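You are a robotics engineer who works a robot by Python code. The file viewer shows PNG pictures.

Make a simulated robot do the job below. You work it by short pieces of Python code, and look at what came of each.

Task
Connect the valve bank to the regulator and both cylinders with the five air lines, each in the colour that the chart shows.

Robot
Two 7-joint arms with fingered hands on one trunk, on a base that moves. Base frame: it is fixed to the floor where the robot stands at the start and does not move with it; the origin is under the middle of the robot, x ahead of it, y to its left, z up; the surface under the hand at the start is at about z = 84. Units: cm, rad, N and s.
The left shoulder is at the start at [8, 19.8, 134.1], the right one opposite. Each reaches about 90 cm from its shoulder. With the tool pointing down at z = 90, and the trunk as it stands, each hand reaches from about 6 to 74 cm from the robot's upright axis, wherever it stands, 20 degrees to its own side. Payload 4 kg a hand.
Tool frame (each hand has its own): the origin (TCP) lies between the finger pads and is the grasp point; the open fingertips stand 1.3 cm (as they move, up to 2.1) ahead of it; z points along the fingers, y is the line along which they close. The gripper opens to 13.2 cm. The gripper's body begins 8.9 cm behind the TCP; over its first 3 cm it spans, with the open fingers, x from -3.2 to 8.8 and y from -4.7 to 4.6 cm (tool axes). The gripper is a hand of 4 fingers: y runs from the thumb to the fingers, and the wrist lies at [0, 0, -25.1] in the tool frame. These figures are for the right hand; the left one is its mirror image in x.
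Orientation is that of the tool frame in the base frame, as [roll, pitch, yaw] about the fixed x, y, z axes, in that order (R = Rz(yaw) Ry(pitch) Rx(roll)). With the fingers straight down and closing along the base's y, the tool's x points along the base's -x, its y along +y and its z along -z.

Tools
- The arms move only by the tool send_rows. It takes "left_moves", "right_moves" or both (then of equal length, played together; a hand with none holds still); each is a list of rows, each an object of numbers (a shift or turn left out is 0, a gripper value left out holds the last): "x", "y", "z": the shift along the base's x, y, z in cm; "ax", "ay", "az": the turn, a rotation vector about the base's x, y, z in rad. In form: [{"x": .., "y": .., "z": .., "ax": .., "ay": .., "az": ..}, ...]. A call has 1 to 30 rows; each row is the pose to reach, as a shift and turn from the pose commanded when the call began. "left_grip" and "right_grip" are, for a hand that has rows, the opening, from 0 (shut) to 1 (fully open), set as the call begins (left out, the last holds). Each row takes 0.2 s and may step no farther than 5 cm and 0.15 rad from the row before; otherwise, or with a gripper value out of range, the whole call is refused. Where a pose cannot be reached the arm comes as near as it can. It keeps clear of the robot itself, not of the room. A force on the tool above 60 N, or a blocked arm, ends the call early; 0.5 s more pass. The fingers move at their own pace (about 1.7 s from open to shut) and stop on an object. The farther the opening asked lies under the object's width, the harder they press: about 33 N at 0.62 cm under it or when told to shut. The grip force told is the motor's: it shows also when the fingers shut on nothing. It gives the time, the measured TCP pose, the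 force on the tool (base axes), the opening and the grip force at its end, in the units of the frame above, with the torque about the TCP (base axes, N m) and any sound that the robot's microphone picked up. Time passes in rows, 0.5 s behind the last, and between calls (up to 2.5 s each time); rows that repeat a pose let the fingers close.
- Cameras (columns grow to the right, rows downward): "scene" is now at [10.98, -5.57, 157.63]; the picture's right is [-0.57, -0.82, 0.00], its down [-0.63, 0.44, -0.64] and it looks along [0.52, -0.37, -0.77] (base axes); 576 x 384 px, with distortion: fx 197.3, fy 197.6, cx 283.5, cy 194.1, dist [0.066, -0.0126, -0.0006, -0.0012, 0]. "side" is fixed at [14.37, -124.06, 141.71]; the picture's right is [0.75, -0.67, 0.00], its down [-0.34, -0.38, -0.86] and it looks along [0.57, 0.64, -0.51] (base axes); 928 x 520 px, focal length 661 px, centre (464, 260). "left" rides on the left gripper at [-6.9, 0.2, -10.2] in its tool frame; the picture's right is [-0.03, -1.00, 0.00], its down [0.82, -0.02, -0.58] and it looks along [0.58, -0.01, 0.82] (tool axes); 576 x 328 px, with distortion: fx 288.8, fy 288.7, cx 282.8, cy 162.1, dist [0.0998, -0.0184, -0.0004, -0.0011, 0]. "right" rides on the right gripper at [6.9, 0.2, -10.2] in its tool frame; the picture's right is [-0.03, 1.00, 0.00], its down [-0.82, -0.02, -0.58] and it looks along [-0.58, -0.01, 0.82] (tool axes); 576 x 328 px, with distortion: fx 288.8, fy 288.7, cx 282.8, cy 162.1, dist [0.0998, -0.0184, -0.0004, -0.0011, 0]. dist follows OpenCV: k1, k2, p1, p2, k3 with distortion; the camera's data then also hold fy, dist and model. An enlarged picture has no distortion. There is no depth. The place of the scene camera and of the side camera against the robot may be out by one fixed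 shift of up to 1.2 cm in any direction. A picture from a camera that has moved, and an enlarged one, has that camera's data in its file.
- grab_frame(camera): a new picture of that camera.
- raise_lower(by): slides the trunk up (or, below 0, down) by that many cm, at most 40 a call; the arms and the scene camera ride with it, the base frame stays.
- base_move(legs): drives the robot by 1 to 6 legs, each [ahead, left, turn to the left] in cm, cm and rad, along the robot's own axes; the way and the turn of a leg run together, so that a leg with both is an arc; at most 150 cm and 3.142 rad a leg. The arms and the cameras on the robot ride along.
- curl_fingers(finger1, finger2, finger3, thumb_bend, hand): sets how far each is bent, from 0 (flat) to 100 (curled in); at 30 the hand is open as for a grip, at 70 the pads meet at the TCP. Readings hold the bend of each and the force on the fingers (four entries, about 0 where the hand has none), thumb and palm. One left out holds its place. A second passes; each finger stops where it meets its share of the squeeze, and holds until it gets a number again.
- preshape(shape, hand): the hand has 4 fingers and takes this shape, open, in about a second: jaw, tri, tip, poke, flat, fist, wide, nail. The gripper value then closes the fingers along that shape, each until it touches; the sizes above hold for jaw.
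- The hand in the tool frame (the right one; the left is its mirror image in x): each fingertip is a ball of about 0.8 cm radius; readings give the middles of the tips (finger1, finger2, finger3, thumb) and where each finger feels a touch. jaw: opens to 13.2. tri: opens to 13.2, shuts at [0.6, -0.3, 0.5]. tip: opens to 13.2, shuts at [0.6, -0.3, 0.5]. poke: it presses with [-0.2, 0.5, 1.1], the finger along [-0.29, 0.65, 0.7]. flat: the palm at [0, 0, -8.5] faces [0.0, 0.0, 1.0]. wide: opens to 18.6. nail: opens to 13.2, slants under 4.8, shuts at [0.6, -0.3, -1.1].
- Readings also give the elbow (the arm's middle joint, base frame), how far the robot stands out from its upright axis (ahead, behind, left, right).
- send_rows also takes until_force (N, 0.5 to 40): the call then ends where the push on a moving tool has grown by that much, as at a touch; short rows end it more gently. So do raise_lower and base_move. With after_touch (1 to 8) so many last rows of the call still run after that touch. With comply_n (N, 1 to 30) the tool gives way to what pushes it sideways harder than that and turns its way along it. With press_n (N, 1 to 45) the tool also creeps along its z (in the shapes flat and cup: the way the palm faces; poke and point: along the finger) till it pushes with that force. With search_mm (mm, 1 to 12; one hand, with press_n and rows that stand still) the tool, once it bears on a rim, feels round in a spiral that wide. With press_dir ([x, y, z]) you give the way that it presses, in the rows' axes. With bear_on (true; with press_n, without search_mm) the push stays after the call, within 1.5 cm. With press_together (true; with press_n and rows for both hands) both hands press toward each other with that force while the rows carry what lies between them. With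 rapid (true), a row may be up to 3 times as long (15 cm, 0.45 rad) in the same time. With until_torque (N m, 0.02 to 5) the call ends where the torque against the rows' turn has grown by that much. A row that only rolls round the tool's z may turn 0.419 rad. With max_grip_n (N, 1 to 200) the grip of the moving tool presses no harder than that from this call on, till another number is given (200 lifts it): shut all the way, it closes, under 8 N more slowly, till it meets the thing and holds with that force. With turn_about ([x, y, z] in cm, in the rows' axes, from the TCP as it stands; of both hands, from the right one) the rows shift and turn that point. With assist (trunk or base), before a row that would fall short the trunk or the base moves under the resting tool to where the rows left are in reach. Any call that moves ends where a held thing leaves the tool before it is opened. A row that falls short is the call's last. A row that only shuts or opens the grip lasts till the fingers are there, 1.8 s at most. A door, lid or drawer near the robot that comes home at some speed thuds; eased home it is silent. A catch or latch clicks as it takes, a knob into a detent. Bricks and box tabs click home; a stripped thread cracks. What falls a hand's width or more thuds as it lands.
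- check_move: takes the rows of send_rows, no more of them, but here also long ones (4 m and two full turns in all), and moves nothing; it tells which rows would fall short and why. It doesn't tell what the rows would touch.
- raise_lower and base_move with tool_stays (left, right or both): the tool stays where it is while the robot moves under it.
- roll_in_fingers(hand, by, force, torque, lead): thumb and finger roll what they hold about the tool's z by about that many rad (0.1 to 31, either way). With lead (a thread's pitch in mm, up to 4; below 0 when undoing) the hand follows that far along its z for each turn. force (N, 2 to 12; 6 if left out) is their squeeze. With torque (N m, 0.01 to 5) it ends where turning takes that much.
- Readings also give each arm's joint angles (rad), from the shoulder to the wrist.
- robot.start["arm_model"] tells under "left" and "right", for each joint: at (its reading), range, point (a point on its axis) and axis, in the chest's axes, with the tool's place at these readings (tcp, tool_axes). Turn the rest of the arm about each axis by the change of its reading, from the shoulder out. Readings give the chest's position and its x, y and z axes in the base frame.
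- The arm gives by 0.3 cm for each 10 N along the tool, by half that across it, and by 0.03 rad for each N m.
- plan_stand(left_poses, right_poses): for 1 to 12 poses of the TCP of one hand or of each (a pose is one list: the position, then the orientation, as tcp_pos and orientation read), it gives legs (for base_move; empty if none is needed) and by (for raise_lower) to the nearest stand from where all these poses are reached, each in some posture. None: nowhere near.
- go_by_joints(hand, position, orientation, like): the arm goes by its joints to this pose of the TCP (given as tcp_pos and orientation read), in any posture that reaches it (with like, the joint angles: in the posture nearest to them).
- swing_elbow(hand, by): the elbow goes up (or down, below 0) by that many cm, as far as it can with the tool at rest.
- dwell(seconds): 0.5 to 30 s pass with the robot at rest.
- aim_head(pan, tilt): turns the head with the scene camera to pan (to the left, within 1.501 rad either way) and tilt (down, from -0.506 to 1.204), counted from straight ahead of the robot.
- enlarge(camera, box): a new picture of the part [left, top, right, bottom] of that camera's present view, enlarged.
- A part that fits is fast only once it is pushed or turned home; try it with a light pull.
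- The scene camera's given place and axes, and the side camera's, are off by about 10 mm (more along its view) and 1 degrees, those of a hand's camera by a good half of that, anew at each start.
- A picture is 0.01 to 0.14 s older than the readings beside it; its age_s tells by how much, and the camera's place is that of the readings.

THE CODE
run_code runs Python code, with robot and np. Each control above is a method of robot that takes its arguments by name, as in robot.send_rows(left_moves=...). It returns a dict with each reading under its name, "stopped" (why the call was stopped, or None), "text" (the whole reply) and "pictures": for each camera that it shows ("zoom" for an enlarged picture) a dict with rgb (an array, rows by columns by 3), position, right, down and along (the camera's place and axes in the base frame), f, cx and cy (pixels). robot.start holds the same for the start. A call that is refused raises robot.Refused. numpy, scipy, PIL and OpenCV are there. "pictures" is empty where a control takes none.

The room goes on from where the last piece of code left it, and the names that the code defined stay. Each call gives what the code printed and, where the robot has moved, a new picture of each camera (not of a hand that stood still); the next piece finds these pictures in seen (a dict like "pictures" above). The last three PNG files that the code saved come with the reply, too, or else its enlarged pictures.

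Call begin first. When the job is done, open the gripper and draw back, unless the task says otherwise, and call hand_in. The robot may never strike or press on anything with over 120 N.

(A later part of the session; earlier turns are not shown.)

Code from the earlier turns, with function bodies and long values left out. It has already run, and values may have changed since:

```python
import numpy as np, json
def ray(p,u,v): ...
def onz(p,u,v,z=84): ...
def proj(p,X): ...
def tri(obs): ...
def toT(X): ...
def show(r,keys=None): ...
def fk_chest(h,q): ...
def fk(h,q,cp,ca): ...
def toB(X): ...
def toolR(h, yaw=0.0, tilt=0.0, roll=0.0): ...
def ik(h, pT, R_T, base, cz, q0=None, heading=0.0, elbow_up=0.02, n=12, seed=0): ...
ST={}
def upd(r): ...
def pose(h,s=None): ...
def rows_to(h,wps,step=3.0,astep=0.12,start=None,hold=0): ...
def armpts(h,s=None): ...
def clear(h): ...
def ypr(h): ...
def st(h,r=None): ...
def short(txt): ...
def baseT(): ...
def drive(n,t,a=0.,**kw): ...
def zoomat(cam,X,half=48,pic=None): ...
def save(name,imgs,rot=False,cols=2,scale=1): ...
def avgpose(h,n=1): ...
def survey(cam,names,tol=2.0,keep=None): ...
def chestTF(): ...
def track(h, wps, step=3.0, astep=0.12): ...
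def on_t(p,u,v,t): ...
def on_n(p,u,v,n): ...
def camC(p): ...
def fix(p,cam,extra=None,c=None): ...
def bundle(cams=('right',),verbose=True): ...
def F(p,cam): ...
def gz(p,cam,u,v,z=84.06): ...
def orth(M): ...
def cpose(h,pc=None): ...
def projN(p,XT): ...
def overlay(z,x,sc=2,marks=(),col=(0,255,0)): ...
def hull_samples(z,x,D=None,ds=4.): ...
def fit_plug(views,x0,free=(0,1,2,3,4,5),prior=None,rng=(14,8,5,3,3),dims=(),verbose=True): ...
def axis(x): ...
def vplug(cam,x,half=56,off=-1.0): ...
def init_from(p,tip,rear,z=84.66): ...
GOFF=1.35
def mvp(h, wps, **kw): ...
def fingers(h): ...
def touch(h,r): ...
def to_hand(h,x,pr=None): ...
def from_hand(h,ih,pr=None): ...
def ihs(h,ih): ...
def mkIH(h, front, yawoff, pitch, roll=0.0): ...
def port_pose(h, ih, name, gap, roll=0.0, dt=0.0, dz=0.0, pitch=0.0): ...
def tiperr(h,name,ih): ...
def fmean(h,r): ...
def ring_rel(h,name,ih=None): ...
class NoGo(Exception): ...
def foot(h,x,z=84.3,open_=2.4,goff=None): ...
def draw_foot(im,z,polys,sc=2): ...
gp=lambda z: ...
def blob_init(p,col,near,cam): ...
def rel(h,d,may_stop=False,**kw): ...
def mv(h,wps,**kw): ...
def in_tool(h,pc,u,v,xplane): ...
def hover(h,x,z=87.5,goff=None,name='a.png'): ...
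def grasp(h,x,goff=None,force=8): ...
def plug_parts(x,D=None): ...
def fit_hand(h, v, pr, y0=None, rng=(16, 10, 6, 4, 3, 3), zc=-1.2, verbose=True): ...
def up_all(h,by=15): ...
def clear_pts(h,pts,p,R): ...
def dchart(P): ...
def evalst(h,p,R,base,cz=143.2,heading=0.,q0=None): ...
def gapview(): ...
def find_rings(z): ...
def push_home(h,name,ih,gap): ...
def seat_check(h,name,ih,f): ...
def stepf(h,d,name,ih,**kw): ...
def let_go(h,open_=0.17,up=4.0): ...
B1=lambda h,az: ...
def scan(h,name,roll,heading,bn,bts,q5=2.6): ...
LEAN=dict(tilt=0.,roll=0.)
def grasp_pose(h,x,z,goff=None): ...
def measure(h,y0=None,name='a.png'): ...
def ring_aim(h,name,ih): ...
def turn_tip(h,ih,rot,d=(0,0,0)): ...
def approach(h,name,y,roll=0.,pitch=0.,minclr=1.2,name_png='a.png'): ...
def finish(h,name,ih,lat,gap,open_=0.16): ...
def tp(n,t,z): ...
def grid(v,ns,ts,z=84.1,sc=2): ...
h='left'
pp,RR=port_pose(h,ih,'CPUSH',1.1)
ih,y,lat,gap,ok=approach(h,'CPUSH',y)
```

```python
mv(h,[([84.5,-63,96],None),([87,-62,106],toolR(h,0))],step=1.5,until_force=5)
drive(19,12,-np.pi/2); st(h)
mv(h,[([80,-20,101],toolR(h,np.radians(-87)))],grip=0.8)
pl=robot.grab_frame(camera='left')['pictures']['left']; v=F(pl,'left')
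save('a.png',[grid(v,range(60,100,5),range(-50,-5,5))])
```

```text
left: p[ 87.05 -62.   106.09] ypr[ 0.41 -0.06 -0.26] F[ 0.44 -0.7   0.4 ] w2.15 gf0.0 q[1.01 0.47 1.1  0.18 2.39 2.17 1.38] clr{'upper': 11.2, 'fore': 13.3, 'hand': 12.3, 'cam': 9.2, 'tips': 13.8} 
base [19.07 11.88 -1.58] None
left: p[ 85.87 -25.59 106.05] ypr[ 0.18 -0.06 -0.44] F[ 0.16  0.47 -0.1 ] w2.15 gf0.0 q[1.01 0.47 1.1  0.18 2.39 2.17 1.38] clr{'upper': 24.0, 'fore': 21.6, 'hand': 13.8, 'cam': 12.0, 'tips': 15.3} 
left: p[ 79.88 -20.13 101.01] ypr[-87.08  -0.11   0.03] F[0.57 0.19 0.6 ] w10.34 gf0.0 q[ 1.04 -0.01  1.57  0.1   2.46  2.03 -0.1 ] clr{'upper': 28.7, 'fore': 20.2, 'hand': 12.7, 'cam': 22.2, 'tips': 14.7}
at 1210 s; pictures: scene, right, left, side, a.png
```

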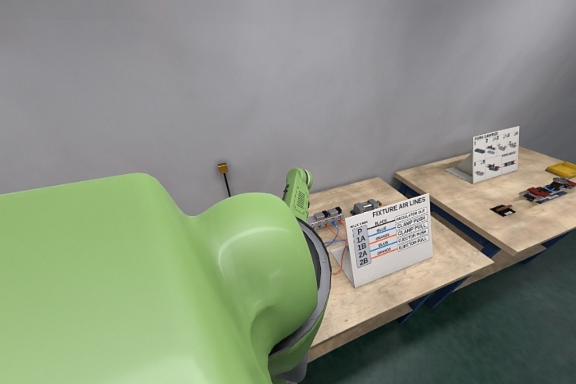

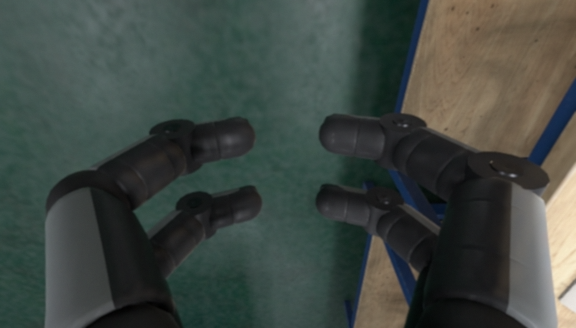

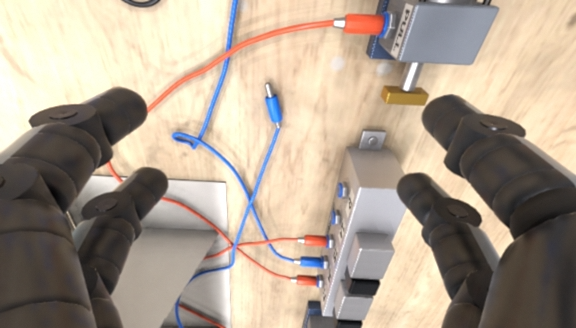

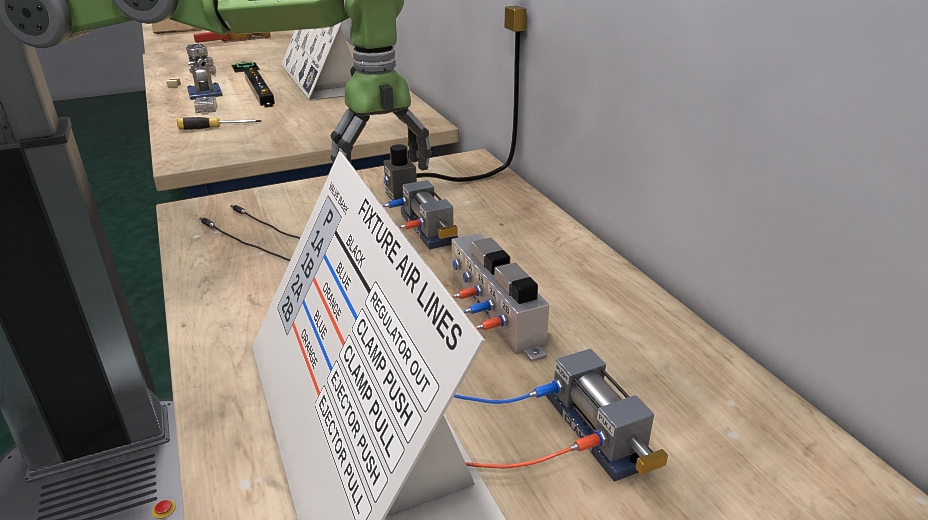

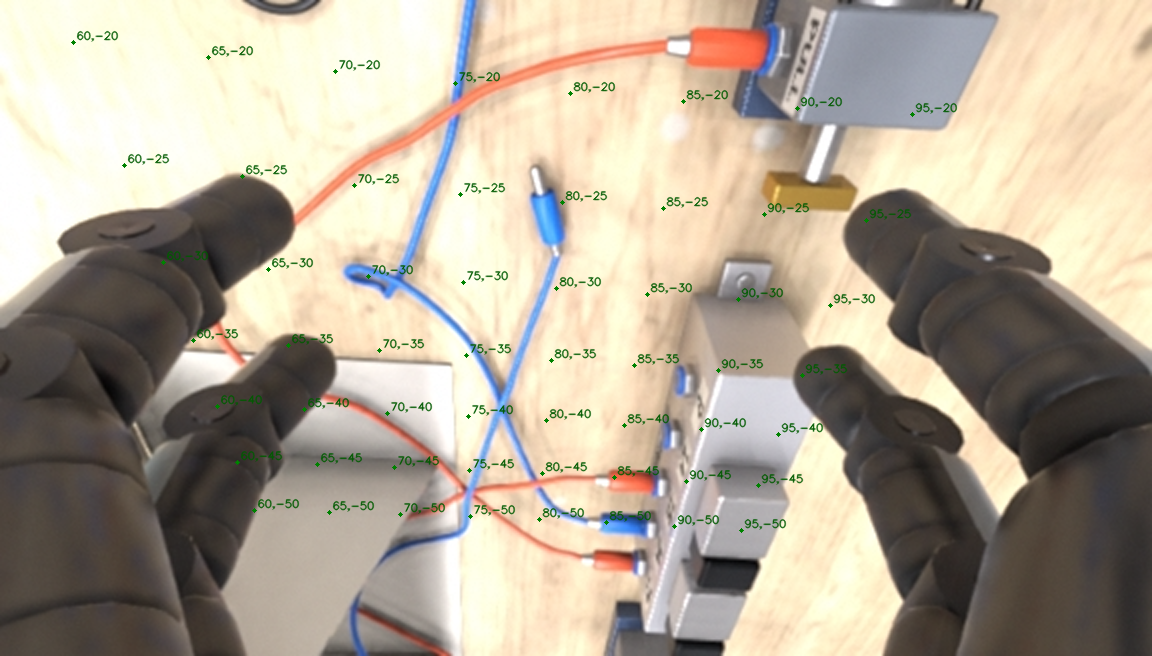

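```python
xo=init_from(v,(534/2,166/2),(557/2,254/2)); print(xo)
mv(h,[([80,-12,104],toolR(h,np.radians(-60)))],grip=0.19,quiet=True)
drive(2,8,-np.pi/2)
mv(h,[([56,2,103],toolR(h,np.radians(-60)))])
p,R=pose('right')
if p[2]<100: mv('right',[([p[0],p[1],101],None)])
b=baseT(); drive(b[0],b[1],0.0)
upd(robot.aim_head(pan=-0.3,tilt=0.9))
drive(21.7,3,0.0); st('right'); st('left'); print(ST['chest position'])
h='right'; x=xo.copy(); LEAN.update(tilt=-0.045,roll=0.0)
pg,Rg=grasp_pose(h,x,93.0)
mv(h,[([78,-18,98],Rg),(pg,Rg)],step=2.5)
up_all(h)
x=hover(h,x); st(h)
```

```text
len 4.69
[ 78.93 -24.34  84.66   1.86   0.     0.  ]
base [ 1.76  7.74 -1.56] None
left: p[ 56.06   2.18 102.81] ypr[-59.69   0.11   0.03] F[-0.54 -0.28  0.2 ] w2.42 gf0.1 q[ 1.63 -0.73  1.68  0.96  2.19  2.46 -0.49] clr{'upper': 47.0, 'fore': 40.0, 'hand': 34.1, 'cam': 44.6, 'tips': 35.0} 
base [ 1.79  7.92 -0.01] None
base [21.77  3.3   0.  ] None
right: p[ 70.3   -5.32 100.98] ypr[-0.02 -0.11 -0.03] F[ 1.33 -0.2  -0.3 ] w2.43 gf0.0 q[-0.28 -0.33  1.45  0.74  2.25  2.38  0.95] clr{'upper': 28.7, 'fore': 27.8, 'hand': 24.5, 'cam': 28.2, 'tips': 26.5} 
left: p[ 28.37  57.38 102.84] ypr[29.52 -0.06  0.15] F[ 0.47 -0.48  0.5 ] w2.42 gf0.1 q[ 1.63 -0.73  1.68  0.96  2.19  2.45 -0.49] clr{'upper': 56.0, 'fore': 80.0, 'hand': 94.2, 'cam': 96.5, 'tips': 94.9} 
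[22.32, -3.92, 140.79]
right: p[ 79.73 -27.34  93.27] ypr[106.84  -2.52   0.38] F[-0.6   0.54  0.3 ] w2.43 gf0.1 q[ 0.19  0.17  1.11  0.28  2.51  1.86 -1.07] clr{'upper': 18.2, 'fore': 9.8, 'hand': 7.6, 'cam': 11.0, 'tips': 10.7} 
right: p[ 79.73 -27.32  93.29] ypr[106.84  -2.52   0.38] F[-0.13 -0.25  0.3 ] w2.43 gf0.0 q[ 0.19  0.21  1.13  0.08  2.59  1.68 -0.99] clr{'upper': 19.5, 'fore': 10.4, 'hand': 7.6, 'cam': 11.0, 'tips': 10.8} 
chest z 143.29
fit [ 78.86 -24.19  84.66] [107.28   0.     0.  ] n 105 med 0.17 {}
right: p[ 79.77 -27.41  87.56] ypr[106.9   -2.69   0.03] F[ 0.79  0.47 -0.3 ] w2.43 gf0.0 q[ 0.2   0.26  0.84  0.29  2.61  1.63 -0.97] clr{'upper': 17.6, 'fore': 7.7, 'hand': 7.6, 'cam': 13.7, 'tips': 7.3}
at 1234 s; pictures: scene, right, left, side, a.png
```

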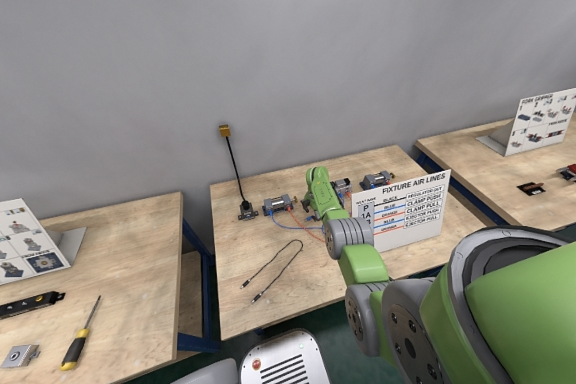

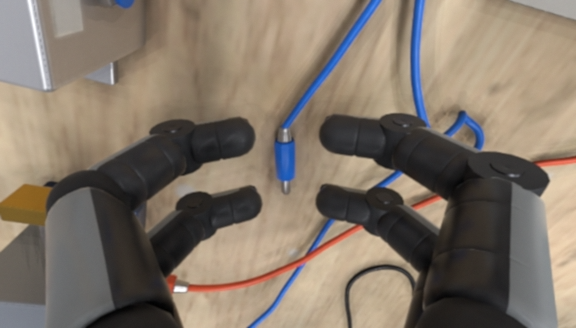

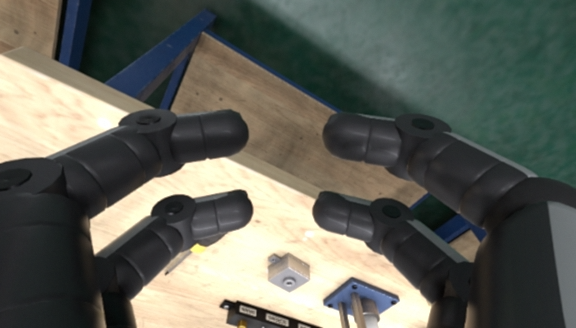

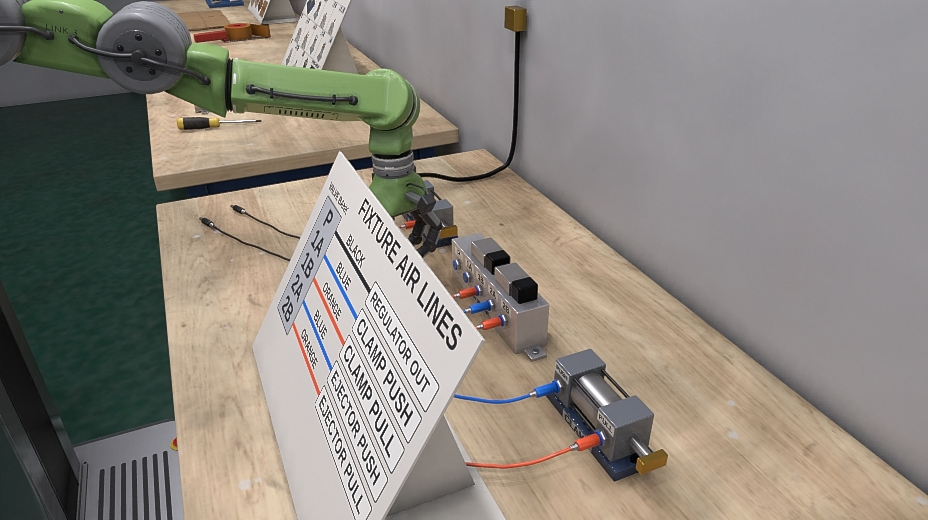

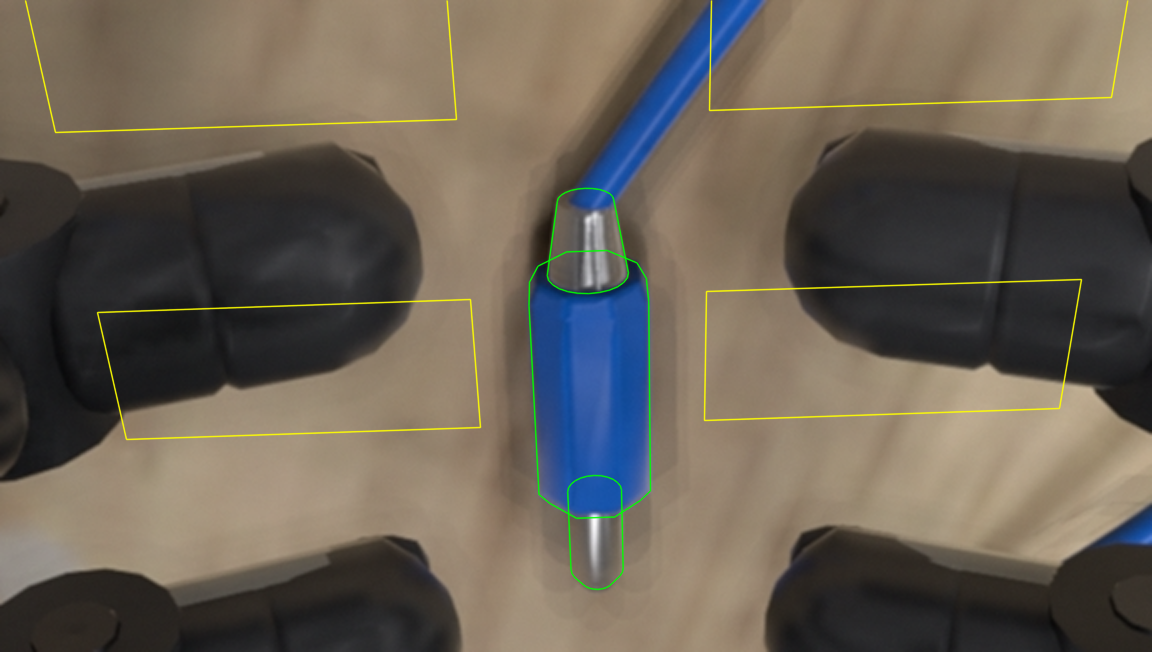

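```python
def grasp_pose(h,x,z,goff=None):
    s=-1 if h=='right' else 1
    d=np.array([np.cos(x[3]),np.sin(x[3]),0]); c=x[:3]-d*(goff or GOFF); c[2]=z+1.1
    R=toolR(h,x[3]+LEAN.get('yoff',0),LEAN['tilt'],LEAN['roll']); return c-R@np.array([s*1.8,0,-1.1]),R
LEAN['yoff']=np.radians(-8)
mvp(h,[grasp_pose(h,x,86.0)],grip=0.235,hold=6,step=1,quiet=True); fingers(h)
v=vplug(h,x,100,off=-1.8); x=fit_plug([v],x,free=(0,1,3),rng=(24,14,8,5,3,3))
save('a.png',[draw_foot(overlay(v,x),v,foot(h,x,open_=ST['right_gripper_width']))])
```

```text
tips [[1.83, 2.26, -1.09], [-1.76, 2.26, -1.06], [-1.87, -2.31, -1.04], [1.79, -2.35, -1.14]] ff [0.0, 0.0, 0.0, 0.1, 0.0, 0.1] bend [66.0, 65.0, 66.0, 49.0]
fit [ 78.86 -24.42  84.66] [107.33   0.     0.  ] n 105 med 0.46 {}
at 1236 s; pictures: scene, right, side, a.png
```

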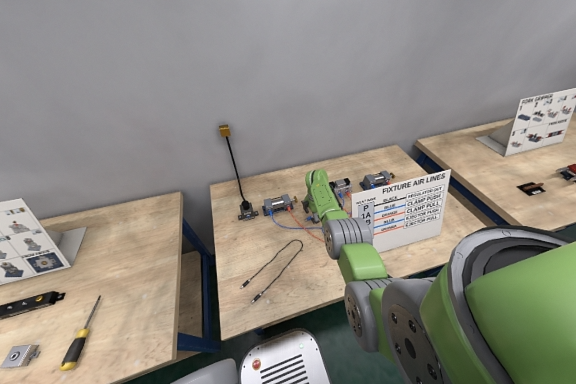

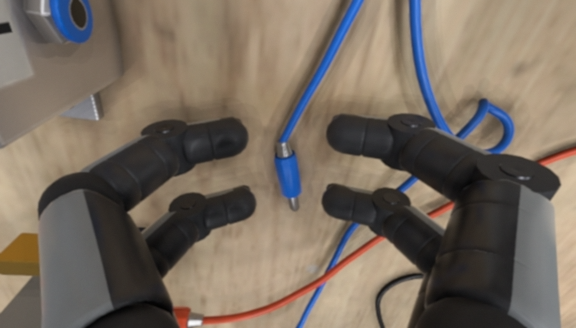

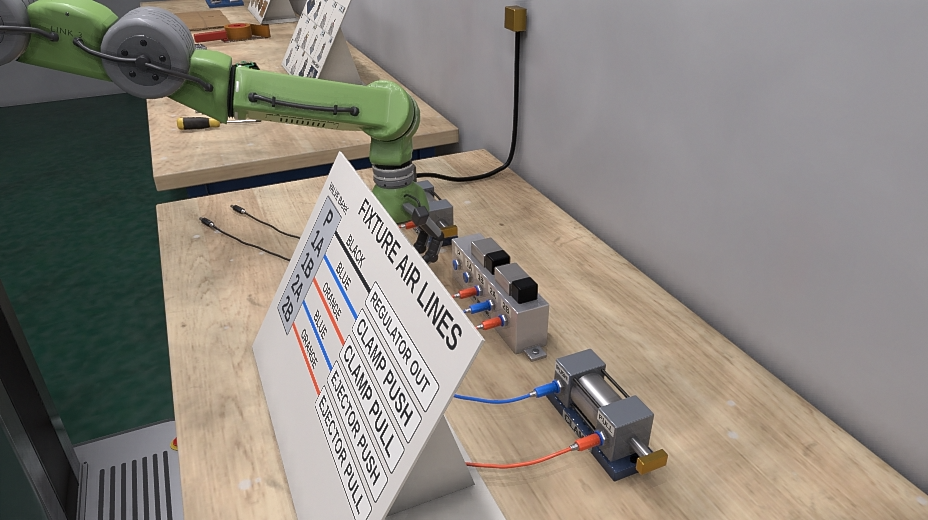

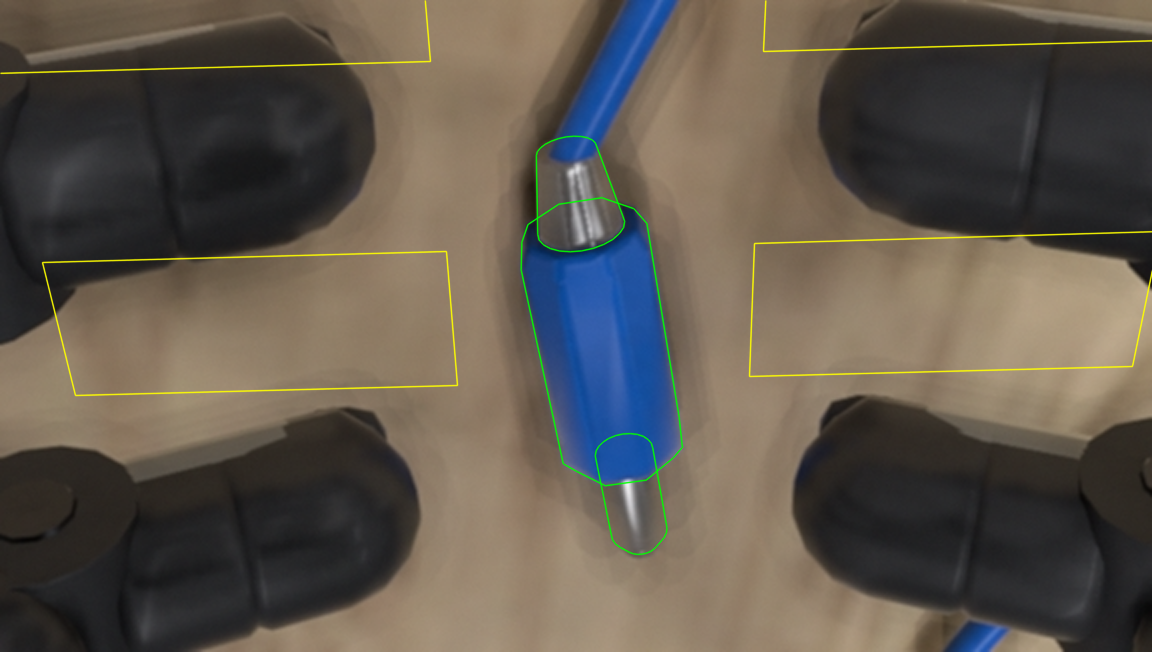

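```python
x=grasp(h,x); st(h); LEAN['yoff']=0
ih,y,im=measure(h,[GOFF,0,0,0.05,0])
```

```text
fit [ 78.92 -24.27  84.66] [107.2   0.    0. ] n 107 med 0.49 {}
last correction [-0.06 -0.05 -0.39]
right: p[ 79.54 -27.42  83.8 ] ypr[99.16 -2.81  0.09] F[1.04 0.02 0.4 ] w3.11 gf0.1 q[ 0.19  0.35  0.65  0.3   2.65  1.52 -0.78] clr{'upper': 16.6, 'fore': 7.2, 'hand': 7.7, 'cam': 10.5, 'tips': 6.2} STOP stopped in row 9 (right hand): the force on the tool changed by as much as was asked; the commanded pose now lies on the row's line, as far along as the tool got
touch z 83.8
  tips [[1.83, 2.26, -1.09], [-1.77, 2.36, -1.12], [-1.87, -2.31, -1.04], [1.79, -2.35, -1.14]] ff [0.0, 0.0, 1.0, 0.1, 0.1, 0.0] bend [66.0, 65.0, 66.0, 50.0]
right: p[ 79.48 -27.41  83.59] ypr[99.16 -2.81  0.09] F[-0.48 -1.1   2.9 ] w0.19 gf7.7 q[ 0.19  0.35  0.64  0.3   2.65  1.51 -0.78] clr{'upper': 16.7, 'fore': 7.3, 'hand': 7.6, 'cam': 10.3, 'tips': 6.2} 
  tips [[1.85, 0.53, -1.04], [-1.72, 1.15, -1.27], [-1.8, -1.12, -1.11], [1.8, -0.82, -1.03]] ff [0.0, 9.5, 9.7, 0.0, 0.0, 0.0] bend [76.0, 73.0, 73.0, 61.0]
   ['right_touch: [-, [-1.91, 0.67, -1.03], [-1.75, -0.71, -1.0], -]']
right: p[ 79.48 -27.5   85.96] ypr[99.22 -2.75  0.03] F[ 0.19 -0.25  0.5 ] w0.1 gf15.6 q[ 0.19  0.29  0.75  0.32  2.62  1.6  -0.82] clr{'upper': 17.2, 'fore': 7.4, 'hand': 7.7, 'cam': 12.4, 'tips': 6.5} 
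  tips [[1.84, 0.32, -1.14], [-1.72, 1.15, -1.27], [-1.8, -1.12, -1.11], [1.76, -0.71, -1.15]] ff [0.0, 13.9, 14.3, 0.0, 0.1, 0.0] bend [76.0, 74.0, 74.0, 86.0]
   ['right_touch: [-, [-1.93, 0.55, -1.27], [-1.85, -0.68, -1.2], -]']
right: p[ 79.48 -27.5   85.96] ypr[99.22 -2.75  0.03] F[ 0.19 -0.25  0.5 ] w0.1 gf15.6 q[ 0.19  0.29  0.75  0.32  2.62  1.6  -0.82] clr{'upper': 17.2, 'fore': 7.4, 'hand': 7.7, 'cam': 12.4, 'tips': 6.5} 
in hand: front [-3.17  0.08 -1.26] tip [-4.36  0.11 -1.32] yawoff 1.4 pitch 2.6 n 102 med 0.50
at 1246 s; pictures: scene, right, side, a.png
```

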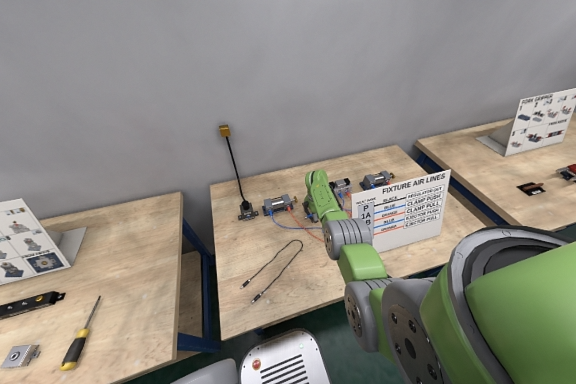

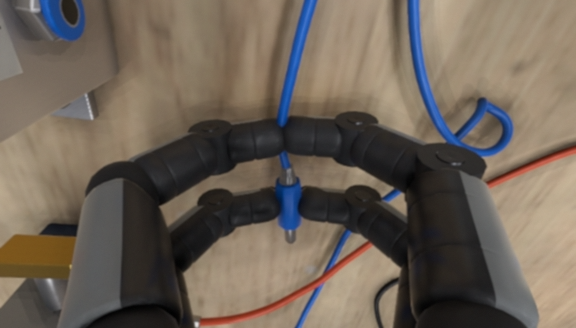

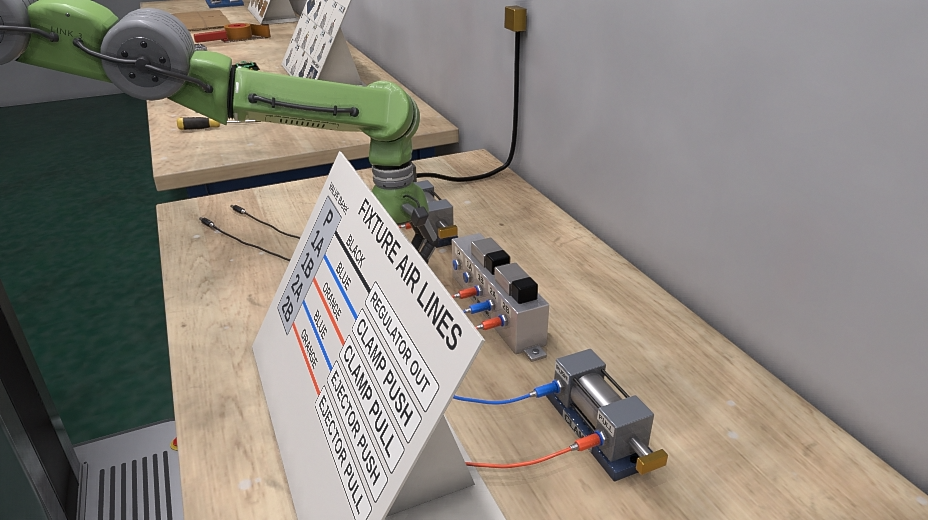

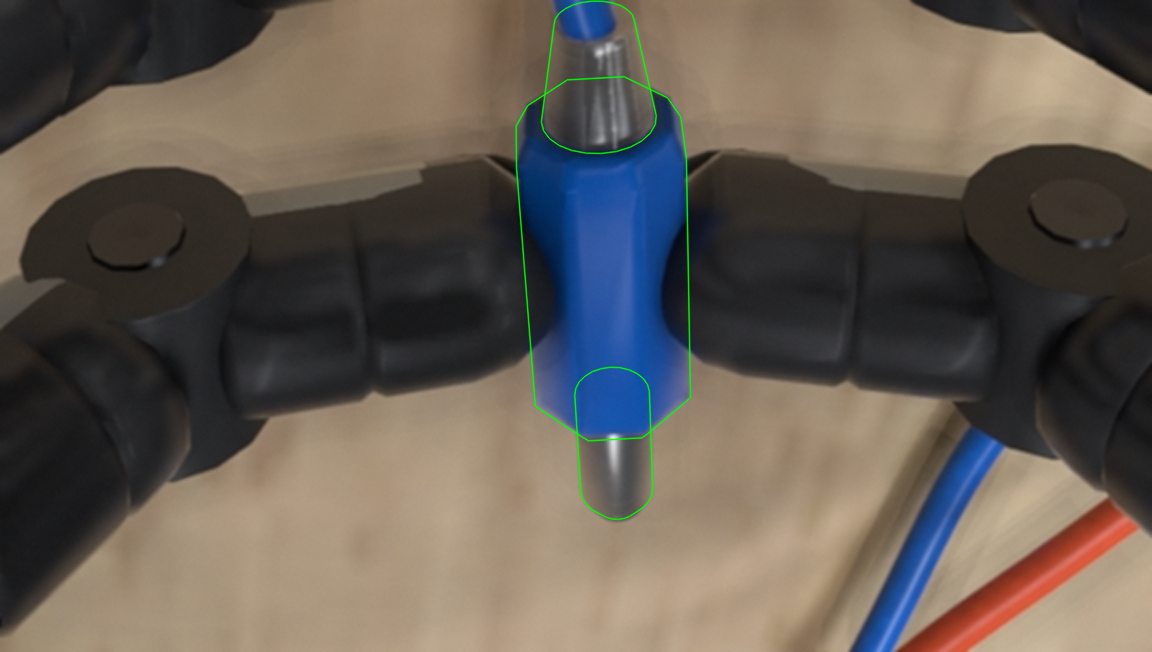

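```python
ROLL=-0.4
pp,RR=port_pose(h,ih,'1A',1.1,roll=ROLL); print(pp)
for g in (1.1,-1.7):
    a,b=port_pose(h,ih,'1A',g,roll=ROLL)
    for cz in (140,142): 
        e,q,c=evalst(h,a,b,baseT()[:2],cz=cz,q0=ST[h+'_joint angles']); print(g,cz,e,round(q[2],2),c)
mv(h,[([79.8,-28,94],None),([81,-31,95],toolR(h,np.radians(45),-0.05,-0.15)),([81,-35,93.5],RR),(pp+[0,0,4.5],RR)],step=1.5,until_force=4)
upd(robot.swing_elbow(hand=h,by=6)); st(h); print(ST['chest position'])
ih,y,lat,gap,ok=approach(h,'1A',y,roll=ROLL); st(h); print(lat,gap,ok,ST['chest position'])
```

```text
[ 80.91 -36.97  87.04]
1.1 140 0.0 0.65 {'upper': 14.6, 'fore': 7.1, 'hand': 8.1, 'cam': 7.9, 'tips': 4.5}
1.1 142 0.0 0.51 {'upper': 14.8, 'fore': 7.3, 'hand': 8.1, 'cam': 7.9, 'tips': 4.5}
-1.7 140 0.0 0.23 {'upper': 13.3, 'fore': 8.1, 'hand': 9.8, 'cam': 10.3, 'tips': 7.0}
-1.7 142 0.09 -0.21 {'upper': 13.4, 'fore': 8.1, 'hand': 9.8, 'cam': 10.3, 'tips': 7.0}
right: p[ 80.99 -36.77  91.63] ypr[ -2.32  -1.72 -23.18] F[-0.79  0.16  0.2 ] w0.09 gf15.7 q[0.2  0.43 0.56 0.48 2.2  1.74 0.92] clr{'upper': 15.3, 'fore': 8.2, 'hand': 7.9, 'cam': 6.0, 'tips': 7.6} 
right: p[ 81.01 -36.78  91.65] ypr[ -2.37  -1.95 -23.35] F[-0.12  1.01 -0.1 ] w0.08 gf16.0 q[0.2  0.45 0.79 0.08 2.27 1.55 1.06] clr{'upper': 16.6, 'fore': 8.9, 'hand': 7.9, 'cam': 6.0, 'tips': 7.6} 
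[22.17, -3.86, 143.35]
in hand: front [-3.19  0.07 -1.24] tip [-4.38  0.08 -1.28] yawoff 0.5 pitch 1.7 n 96 med 0.44
right: p[ 80.85 -37.11  86.88] ypr[ -1.06  -1.49 -22.95] F[-0.13 -0.25  0.1 ] w0.08 gf15.6 q[0.21 0.5  0.56 0.23 2.29 1.49 1.07] clr{'upper': 14.9, 'fore': 6.7, 'hand': 7.9, 'cam': 7.8, 'tips': 4.4} 
in hand: front [-3.19  0.06 -1.26] tip [-4.39  0.07 -1.32] yawoff 0.4 pitch 2.6 n 95 med 0.29
ring gap 1.17 lateral [-0.   -0.07 -0.08] by pose only [-1.18 -0.04 -0.11] plug dir [0.42 0.71]
ring gap 0.99 lateral [-0.   -0.03 -0.09] by pose only [-1.03 -0.05 -0.12] plug dir [0.37 0.75]
right: p[ 81.   -37.1   86.89] ypr[ -1.06  -1.49 -22.95] F[ 0.06 -0.19  0.  ] w0.08 gf16.5 q[0.2  0.5  0.55 0.22 2.29 1.49 1.08] clr{'upper': 14.9, 'fore': 6.8, 'hand': 7.9, 'cam': 7.9, 'tips': 4.5} 
[-0.   -0.03 -0.09] 0.9936148224071834 True [22.02, -3.93, 142.27]
at 1261 s; pictures: scene, right, side, a.png
```

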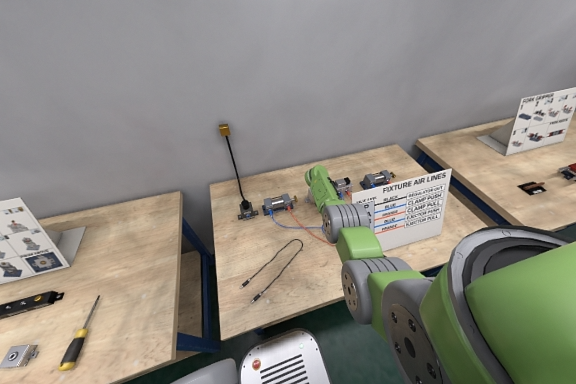

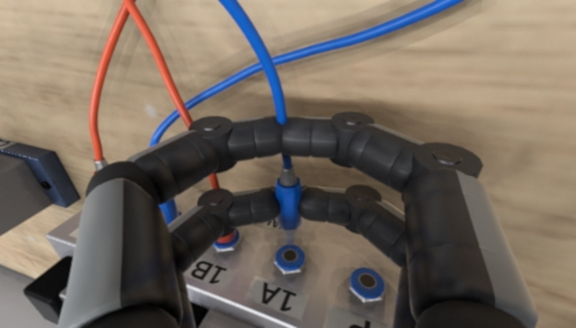

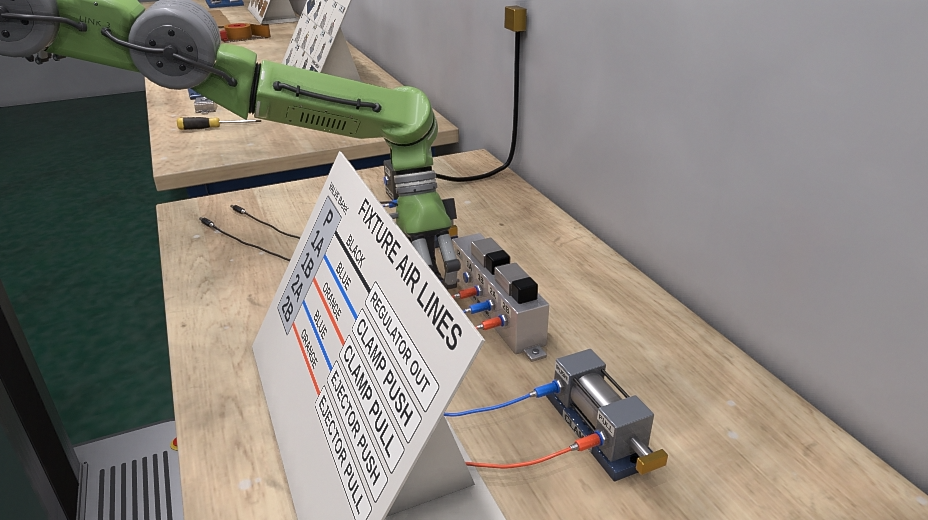

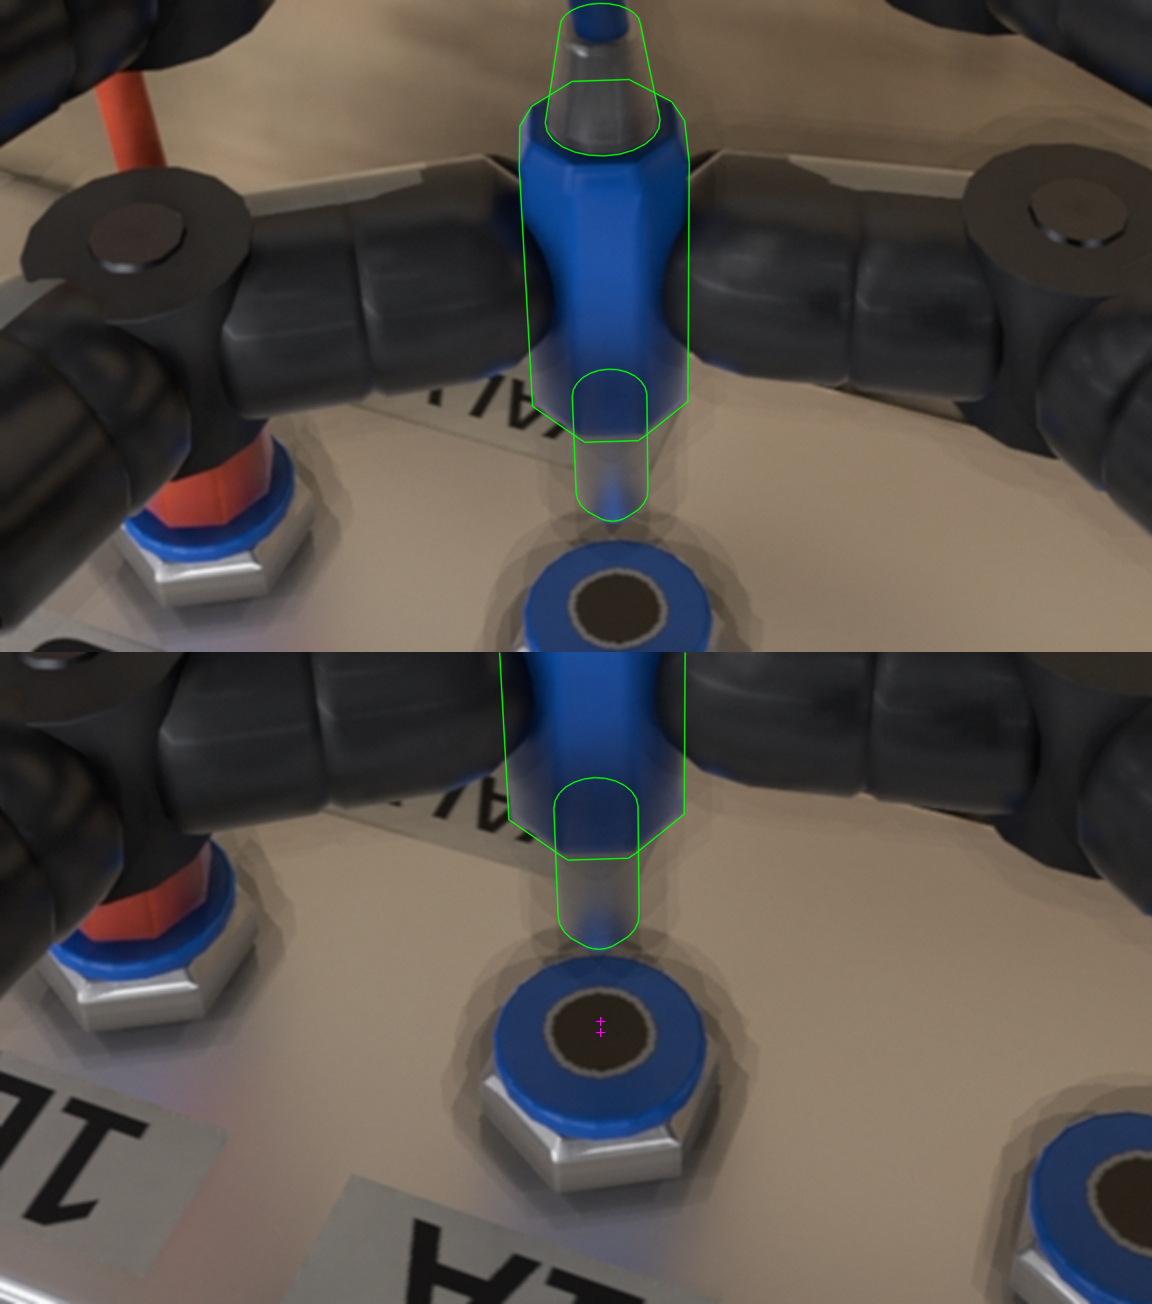

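```python
upd(robot.raise_lower(by=-2,tool_stays=h))
lat,gap,im2,ok=ring_aim(h,'1A',ih)
if np.linalg.norm(lat)>0.15:
    rel(h,-lat,hold=2,quiet=True); lat,gap,im2,ok=ring_aim(h,'1A',ih)
assert ok
finish(h,'1A',ih,lat,gap); st(h)
```

```text
ring gap 0.97 lateral [-0.   -0.03 -0.05] by pose only [-1.01 -0.06 -0.09] plug dir [0.38 0.74]
right: p[ 82.35 -37.05  87.08] ypr[ -1.11  -1.43 -22.84] F[-1.53 -1.13  0.6 ] w0.01 gf25.0 q[0.2  0.56 0.5  0.28 2.27 1.55 1.03] clr{'upper': 13.7, 'fore': 7.1, 'hand': 8.9, 'cam': 8.9, 'tips': 5.8} STOP stopped in row 17 (right hand): the force on the tool changed by as much as was asked; the commanded pose now lies on the row's line, as far along as the tool got
[0 0 0] -> [ 0.33 -0.03  0.  ] F [-1.51 -0.83  0.21] clr 7.1
[ 0.15 -0.02  0.01] -> [ 0.38 -0.04 -0.03] F [-3.84 -0.06  0.56] clr 7.2
[ 0.15 -0.    0.02] -> [ 0.58  0.08 -0.01] F [-3.19  0.04  0.4 ] clr 7.2
[0.15 0.   0.01] -> [ 0.64  0.06 -0.04] F [-5.01  0.46  1.32] clr 7.2
[0.15 0.01 0.04] -> [ 0.66  0.09 -0.01] F [-6.18  0.74  0.6 ] clr 7.3
[0.15 0.02 0.02] -> [ 0.83  0.12 -0.06] F [-8.4   0.18  0.31] clr 7.2
[0.15 0.   0.01] -> [0.89 0.19 0.01] F [-10.5   -0.31   1.06] clr 7.3
[ 0.15 -0.01  0.03] -> [ 0.96  0.18 -0.01] F [-12.67  -0.39   1.25] clr 7.4
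  SOUND ['heard: snap']
[ 0.15 -0.01  0.04] -> [1.25 0.02 0.04] F [-9.85 -0.07  1.09] clr 7.4
SNAP True
[ 0.1 -0.   0. ] -> [ 1.37 -0.01  0.09] F [-10.49   0.23   1.43] clr 7.4
[-0.2   0.01  0.04] -> [ 1.35 -0.02 -0.07] F [-6.42 -0.14 -0.45] clr 7.3
[-0.2  -0.   -0.01] -> [1.42 0.11 0.08] F [-1.44  0.08 -3.44] clr 7.5
[-0.1   0.   -0.08] -> [1.41 0.1  0.07] F [-0.61  1.39 -2.05] clr 7.4
[-0.1   0.03 -0.06] -> [1.4  0.1  0.06] F [ 2.02  0.66 -1.26] clr 7.4
[-0.1   0.02 -0.04] -> [1.28 0.05 0.13] F [ 4.73  0.26 -0.5 ] clr 7.4
[ 0.19 -0.    0.  ] -> [1.29 0.06 0.1 ] F [ 2.73 -0.54  0.39] clr 7.4
HELD True
  tips [[1.81, 1.94, -1.07], [-1.72, 1.88, -1.11], [-1.82, -1.87, -1.02], [1.74, -1.81, -1.12]] ff [0.1, 0.0, 0.0, 0.0, 0.1, 0.0] bend [69.0, 69.0, 69.0, 54.0]
right: p[ 82.69 -35.53  90.61] ypr[ -0.94  -1.43 -22.89] F[0.38 0.12 0.2 ] w2.17 gf0.2 q[0.17 0.47 0.66 0.32 2.22 1.71 0.95] clr{'upper': 14.8, 'fore': 9.2, 'hand': 10.0, 'cam': 8.1, 'tips': 8.0} 
right: p[ 82.69 -35.53  90.61] ypr[ -0.94  -1.43 -22.89] F[0.38 0.12 0.2 ] w2.17 gf0.2 q[0.17 0.47 0.66 0.32 2.22 1.71 0.95] clr{'upper': 14.8, 'fore': 9.2, 'hand': 10.0, 'cam': 8.1, 'tips': 8.0}
at 1285 s; pictures: scene, right, left, side, a.png
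```

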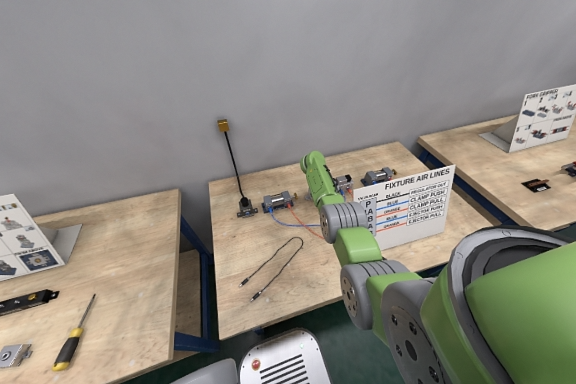

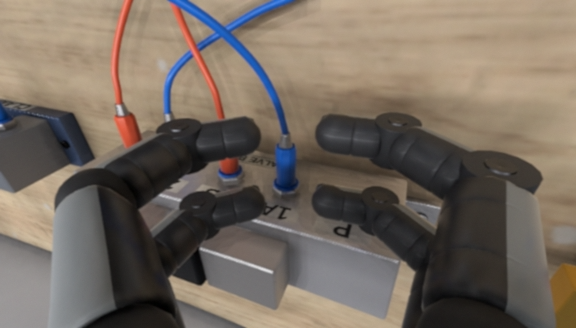

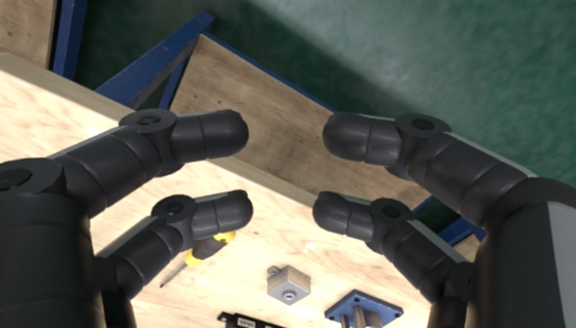

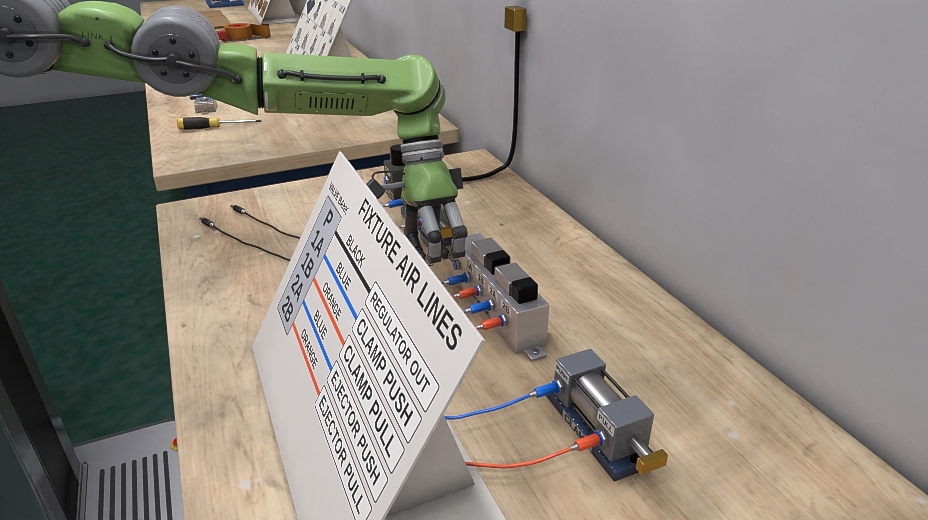

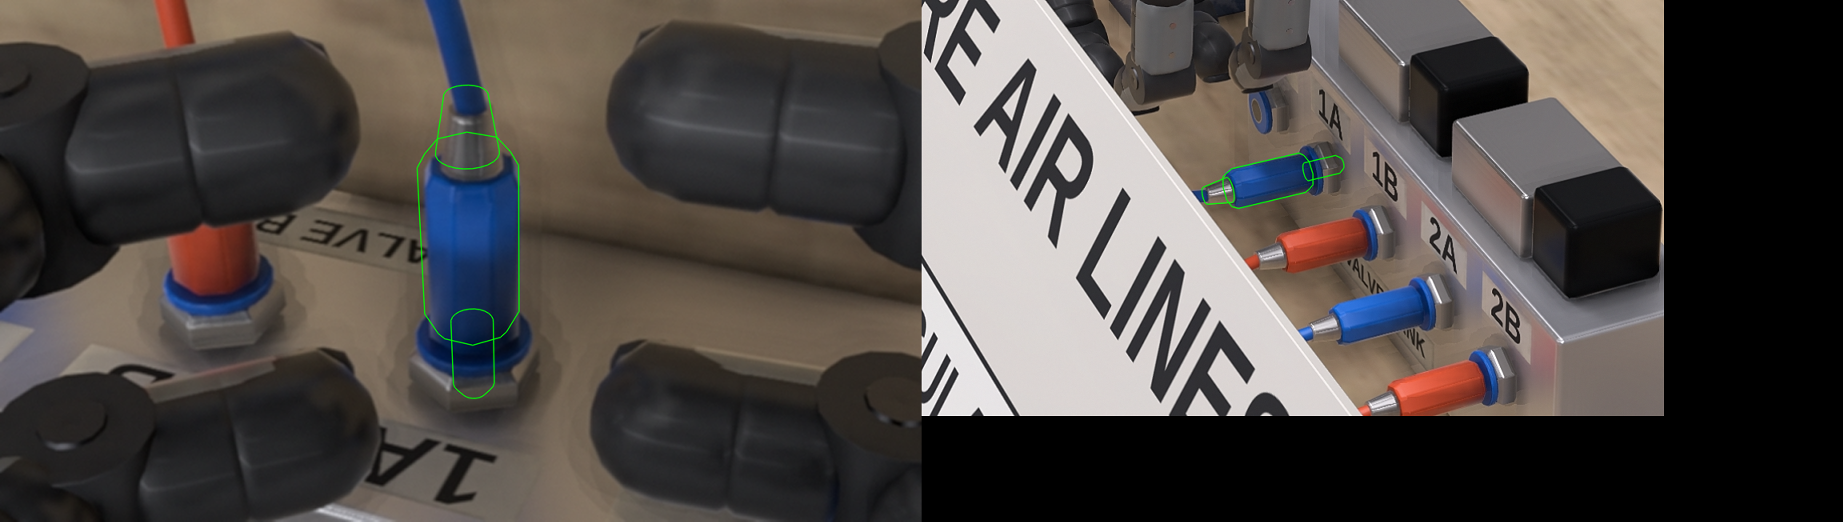

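```python
mv(h,[([81.5,-30,95],None),([78,-15,99],toolR(h,np.radians(30)))],step=2)
drive(8,22,0.0); st(h); st('left')
mv(h,[([60,0,100],toolR(h,np.radians(112)))],grip=0.8)
pr_=robot.grab_frame(camera=h)['pictures'][h]; v=F(pr_,h)
save('a.png',[grid(v,range(45,85,5),range(-15,25,5))])
```

```text
right: p[ 78.07 -15.04  99.15] ypr[29.89 -0.34 -0.03] F[ 0.51  0.69 -0.4 ] w2.17 gf0.0 q[-0.04  0.02  1.29  0.45  2.38  2.18  0.32] clr{'upper': 22.7, 'fore': 19.8, 'hand': 16.5, 'cam': 14.2, 'tips': 18.6} 
base [ 8.33 21.83  0.  ] None
right: p[64.39  3.9  99.32] ypr[29.78 -0.34 -0.15] F[ 0.26  0.82 -0.5 ] w2.17 gf0.1 q[-0.04  0.02  1.29  0.45  2.37  2.18  0.32] clr{'upper': 44.8, 'fore': 38.4, 'hand': 33.9, 'cam': 34.5, 'tips': 35.7} 
left: p[ 14.36  76.23 102.86] ypr[29.57  0.11 -0.03] F[-1.1   0.48 -0.1 ] w2.42 gf0.1 q[ 1.63 -0.72  1.68  0.97  2.17  2.49 -0.52] clr{'upper': 78.2, 'fore': 102.5, 'hand': 116.3, 'cam': 118.9, 'tips': 116.9} 
right: p[60.12 -0.16 99.84] ypr[111.94  -0.17   0.15] F[-0.48 -0.47 -0.5 ] w10.47 gf0.0 q[ 0.05 -0.24  1.49  0.54  2.33  2.25 -1.24] clr{'upper': 45.7, 'fore': 35.7, 'hand': 30.5, 'cam': 26.4, 'tips': 31.8}
at 1294 s; pictures: scene, right, left, side, a.png
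```

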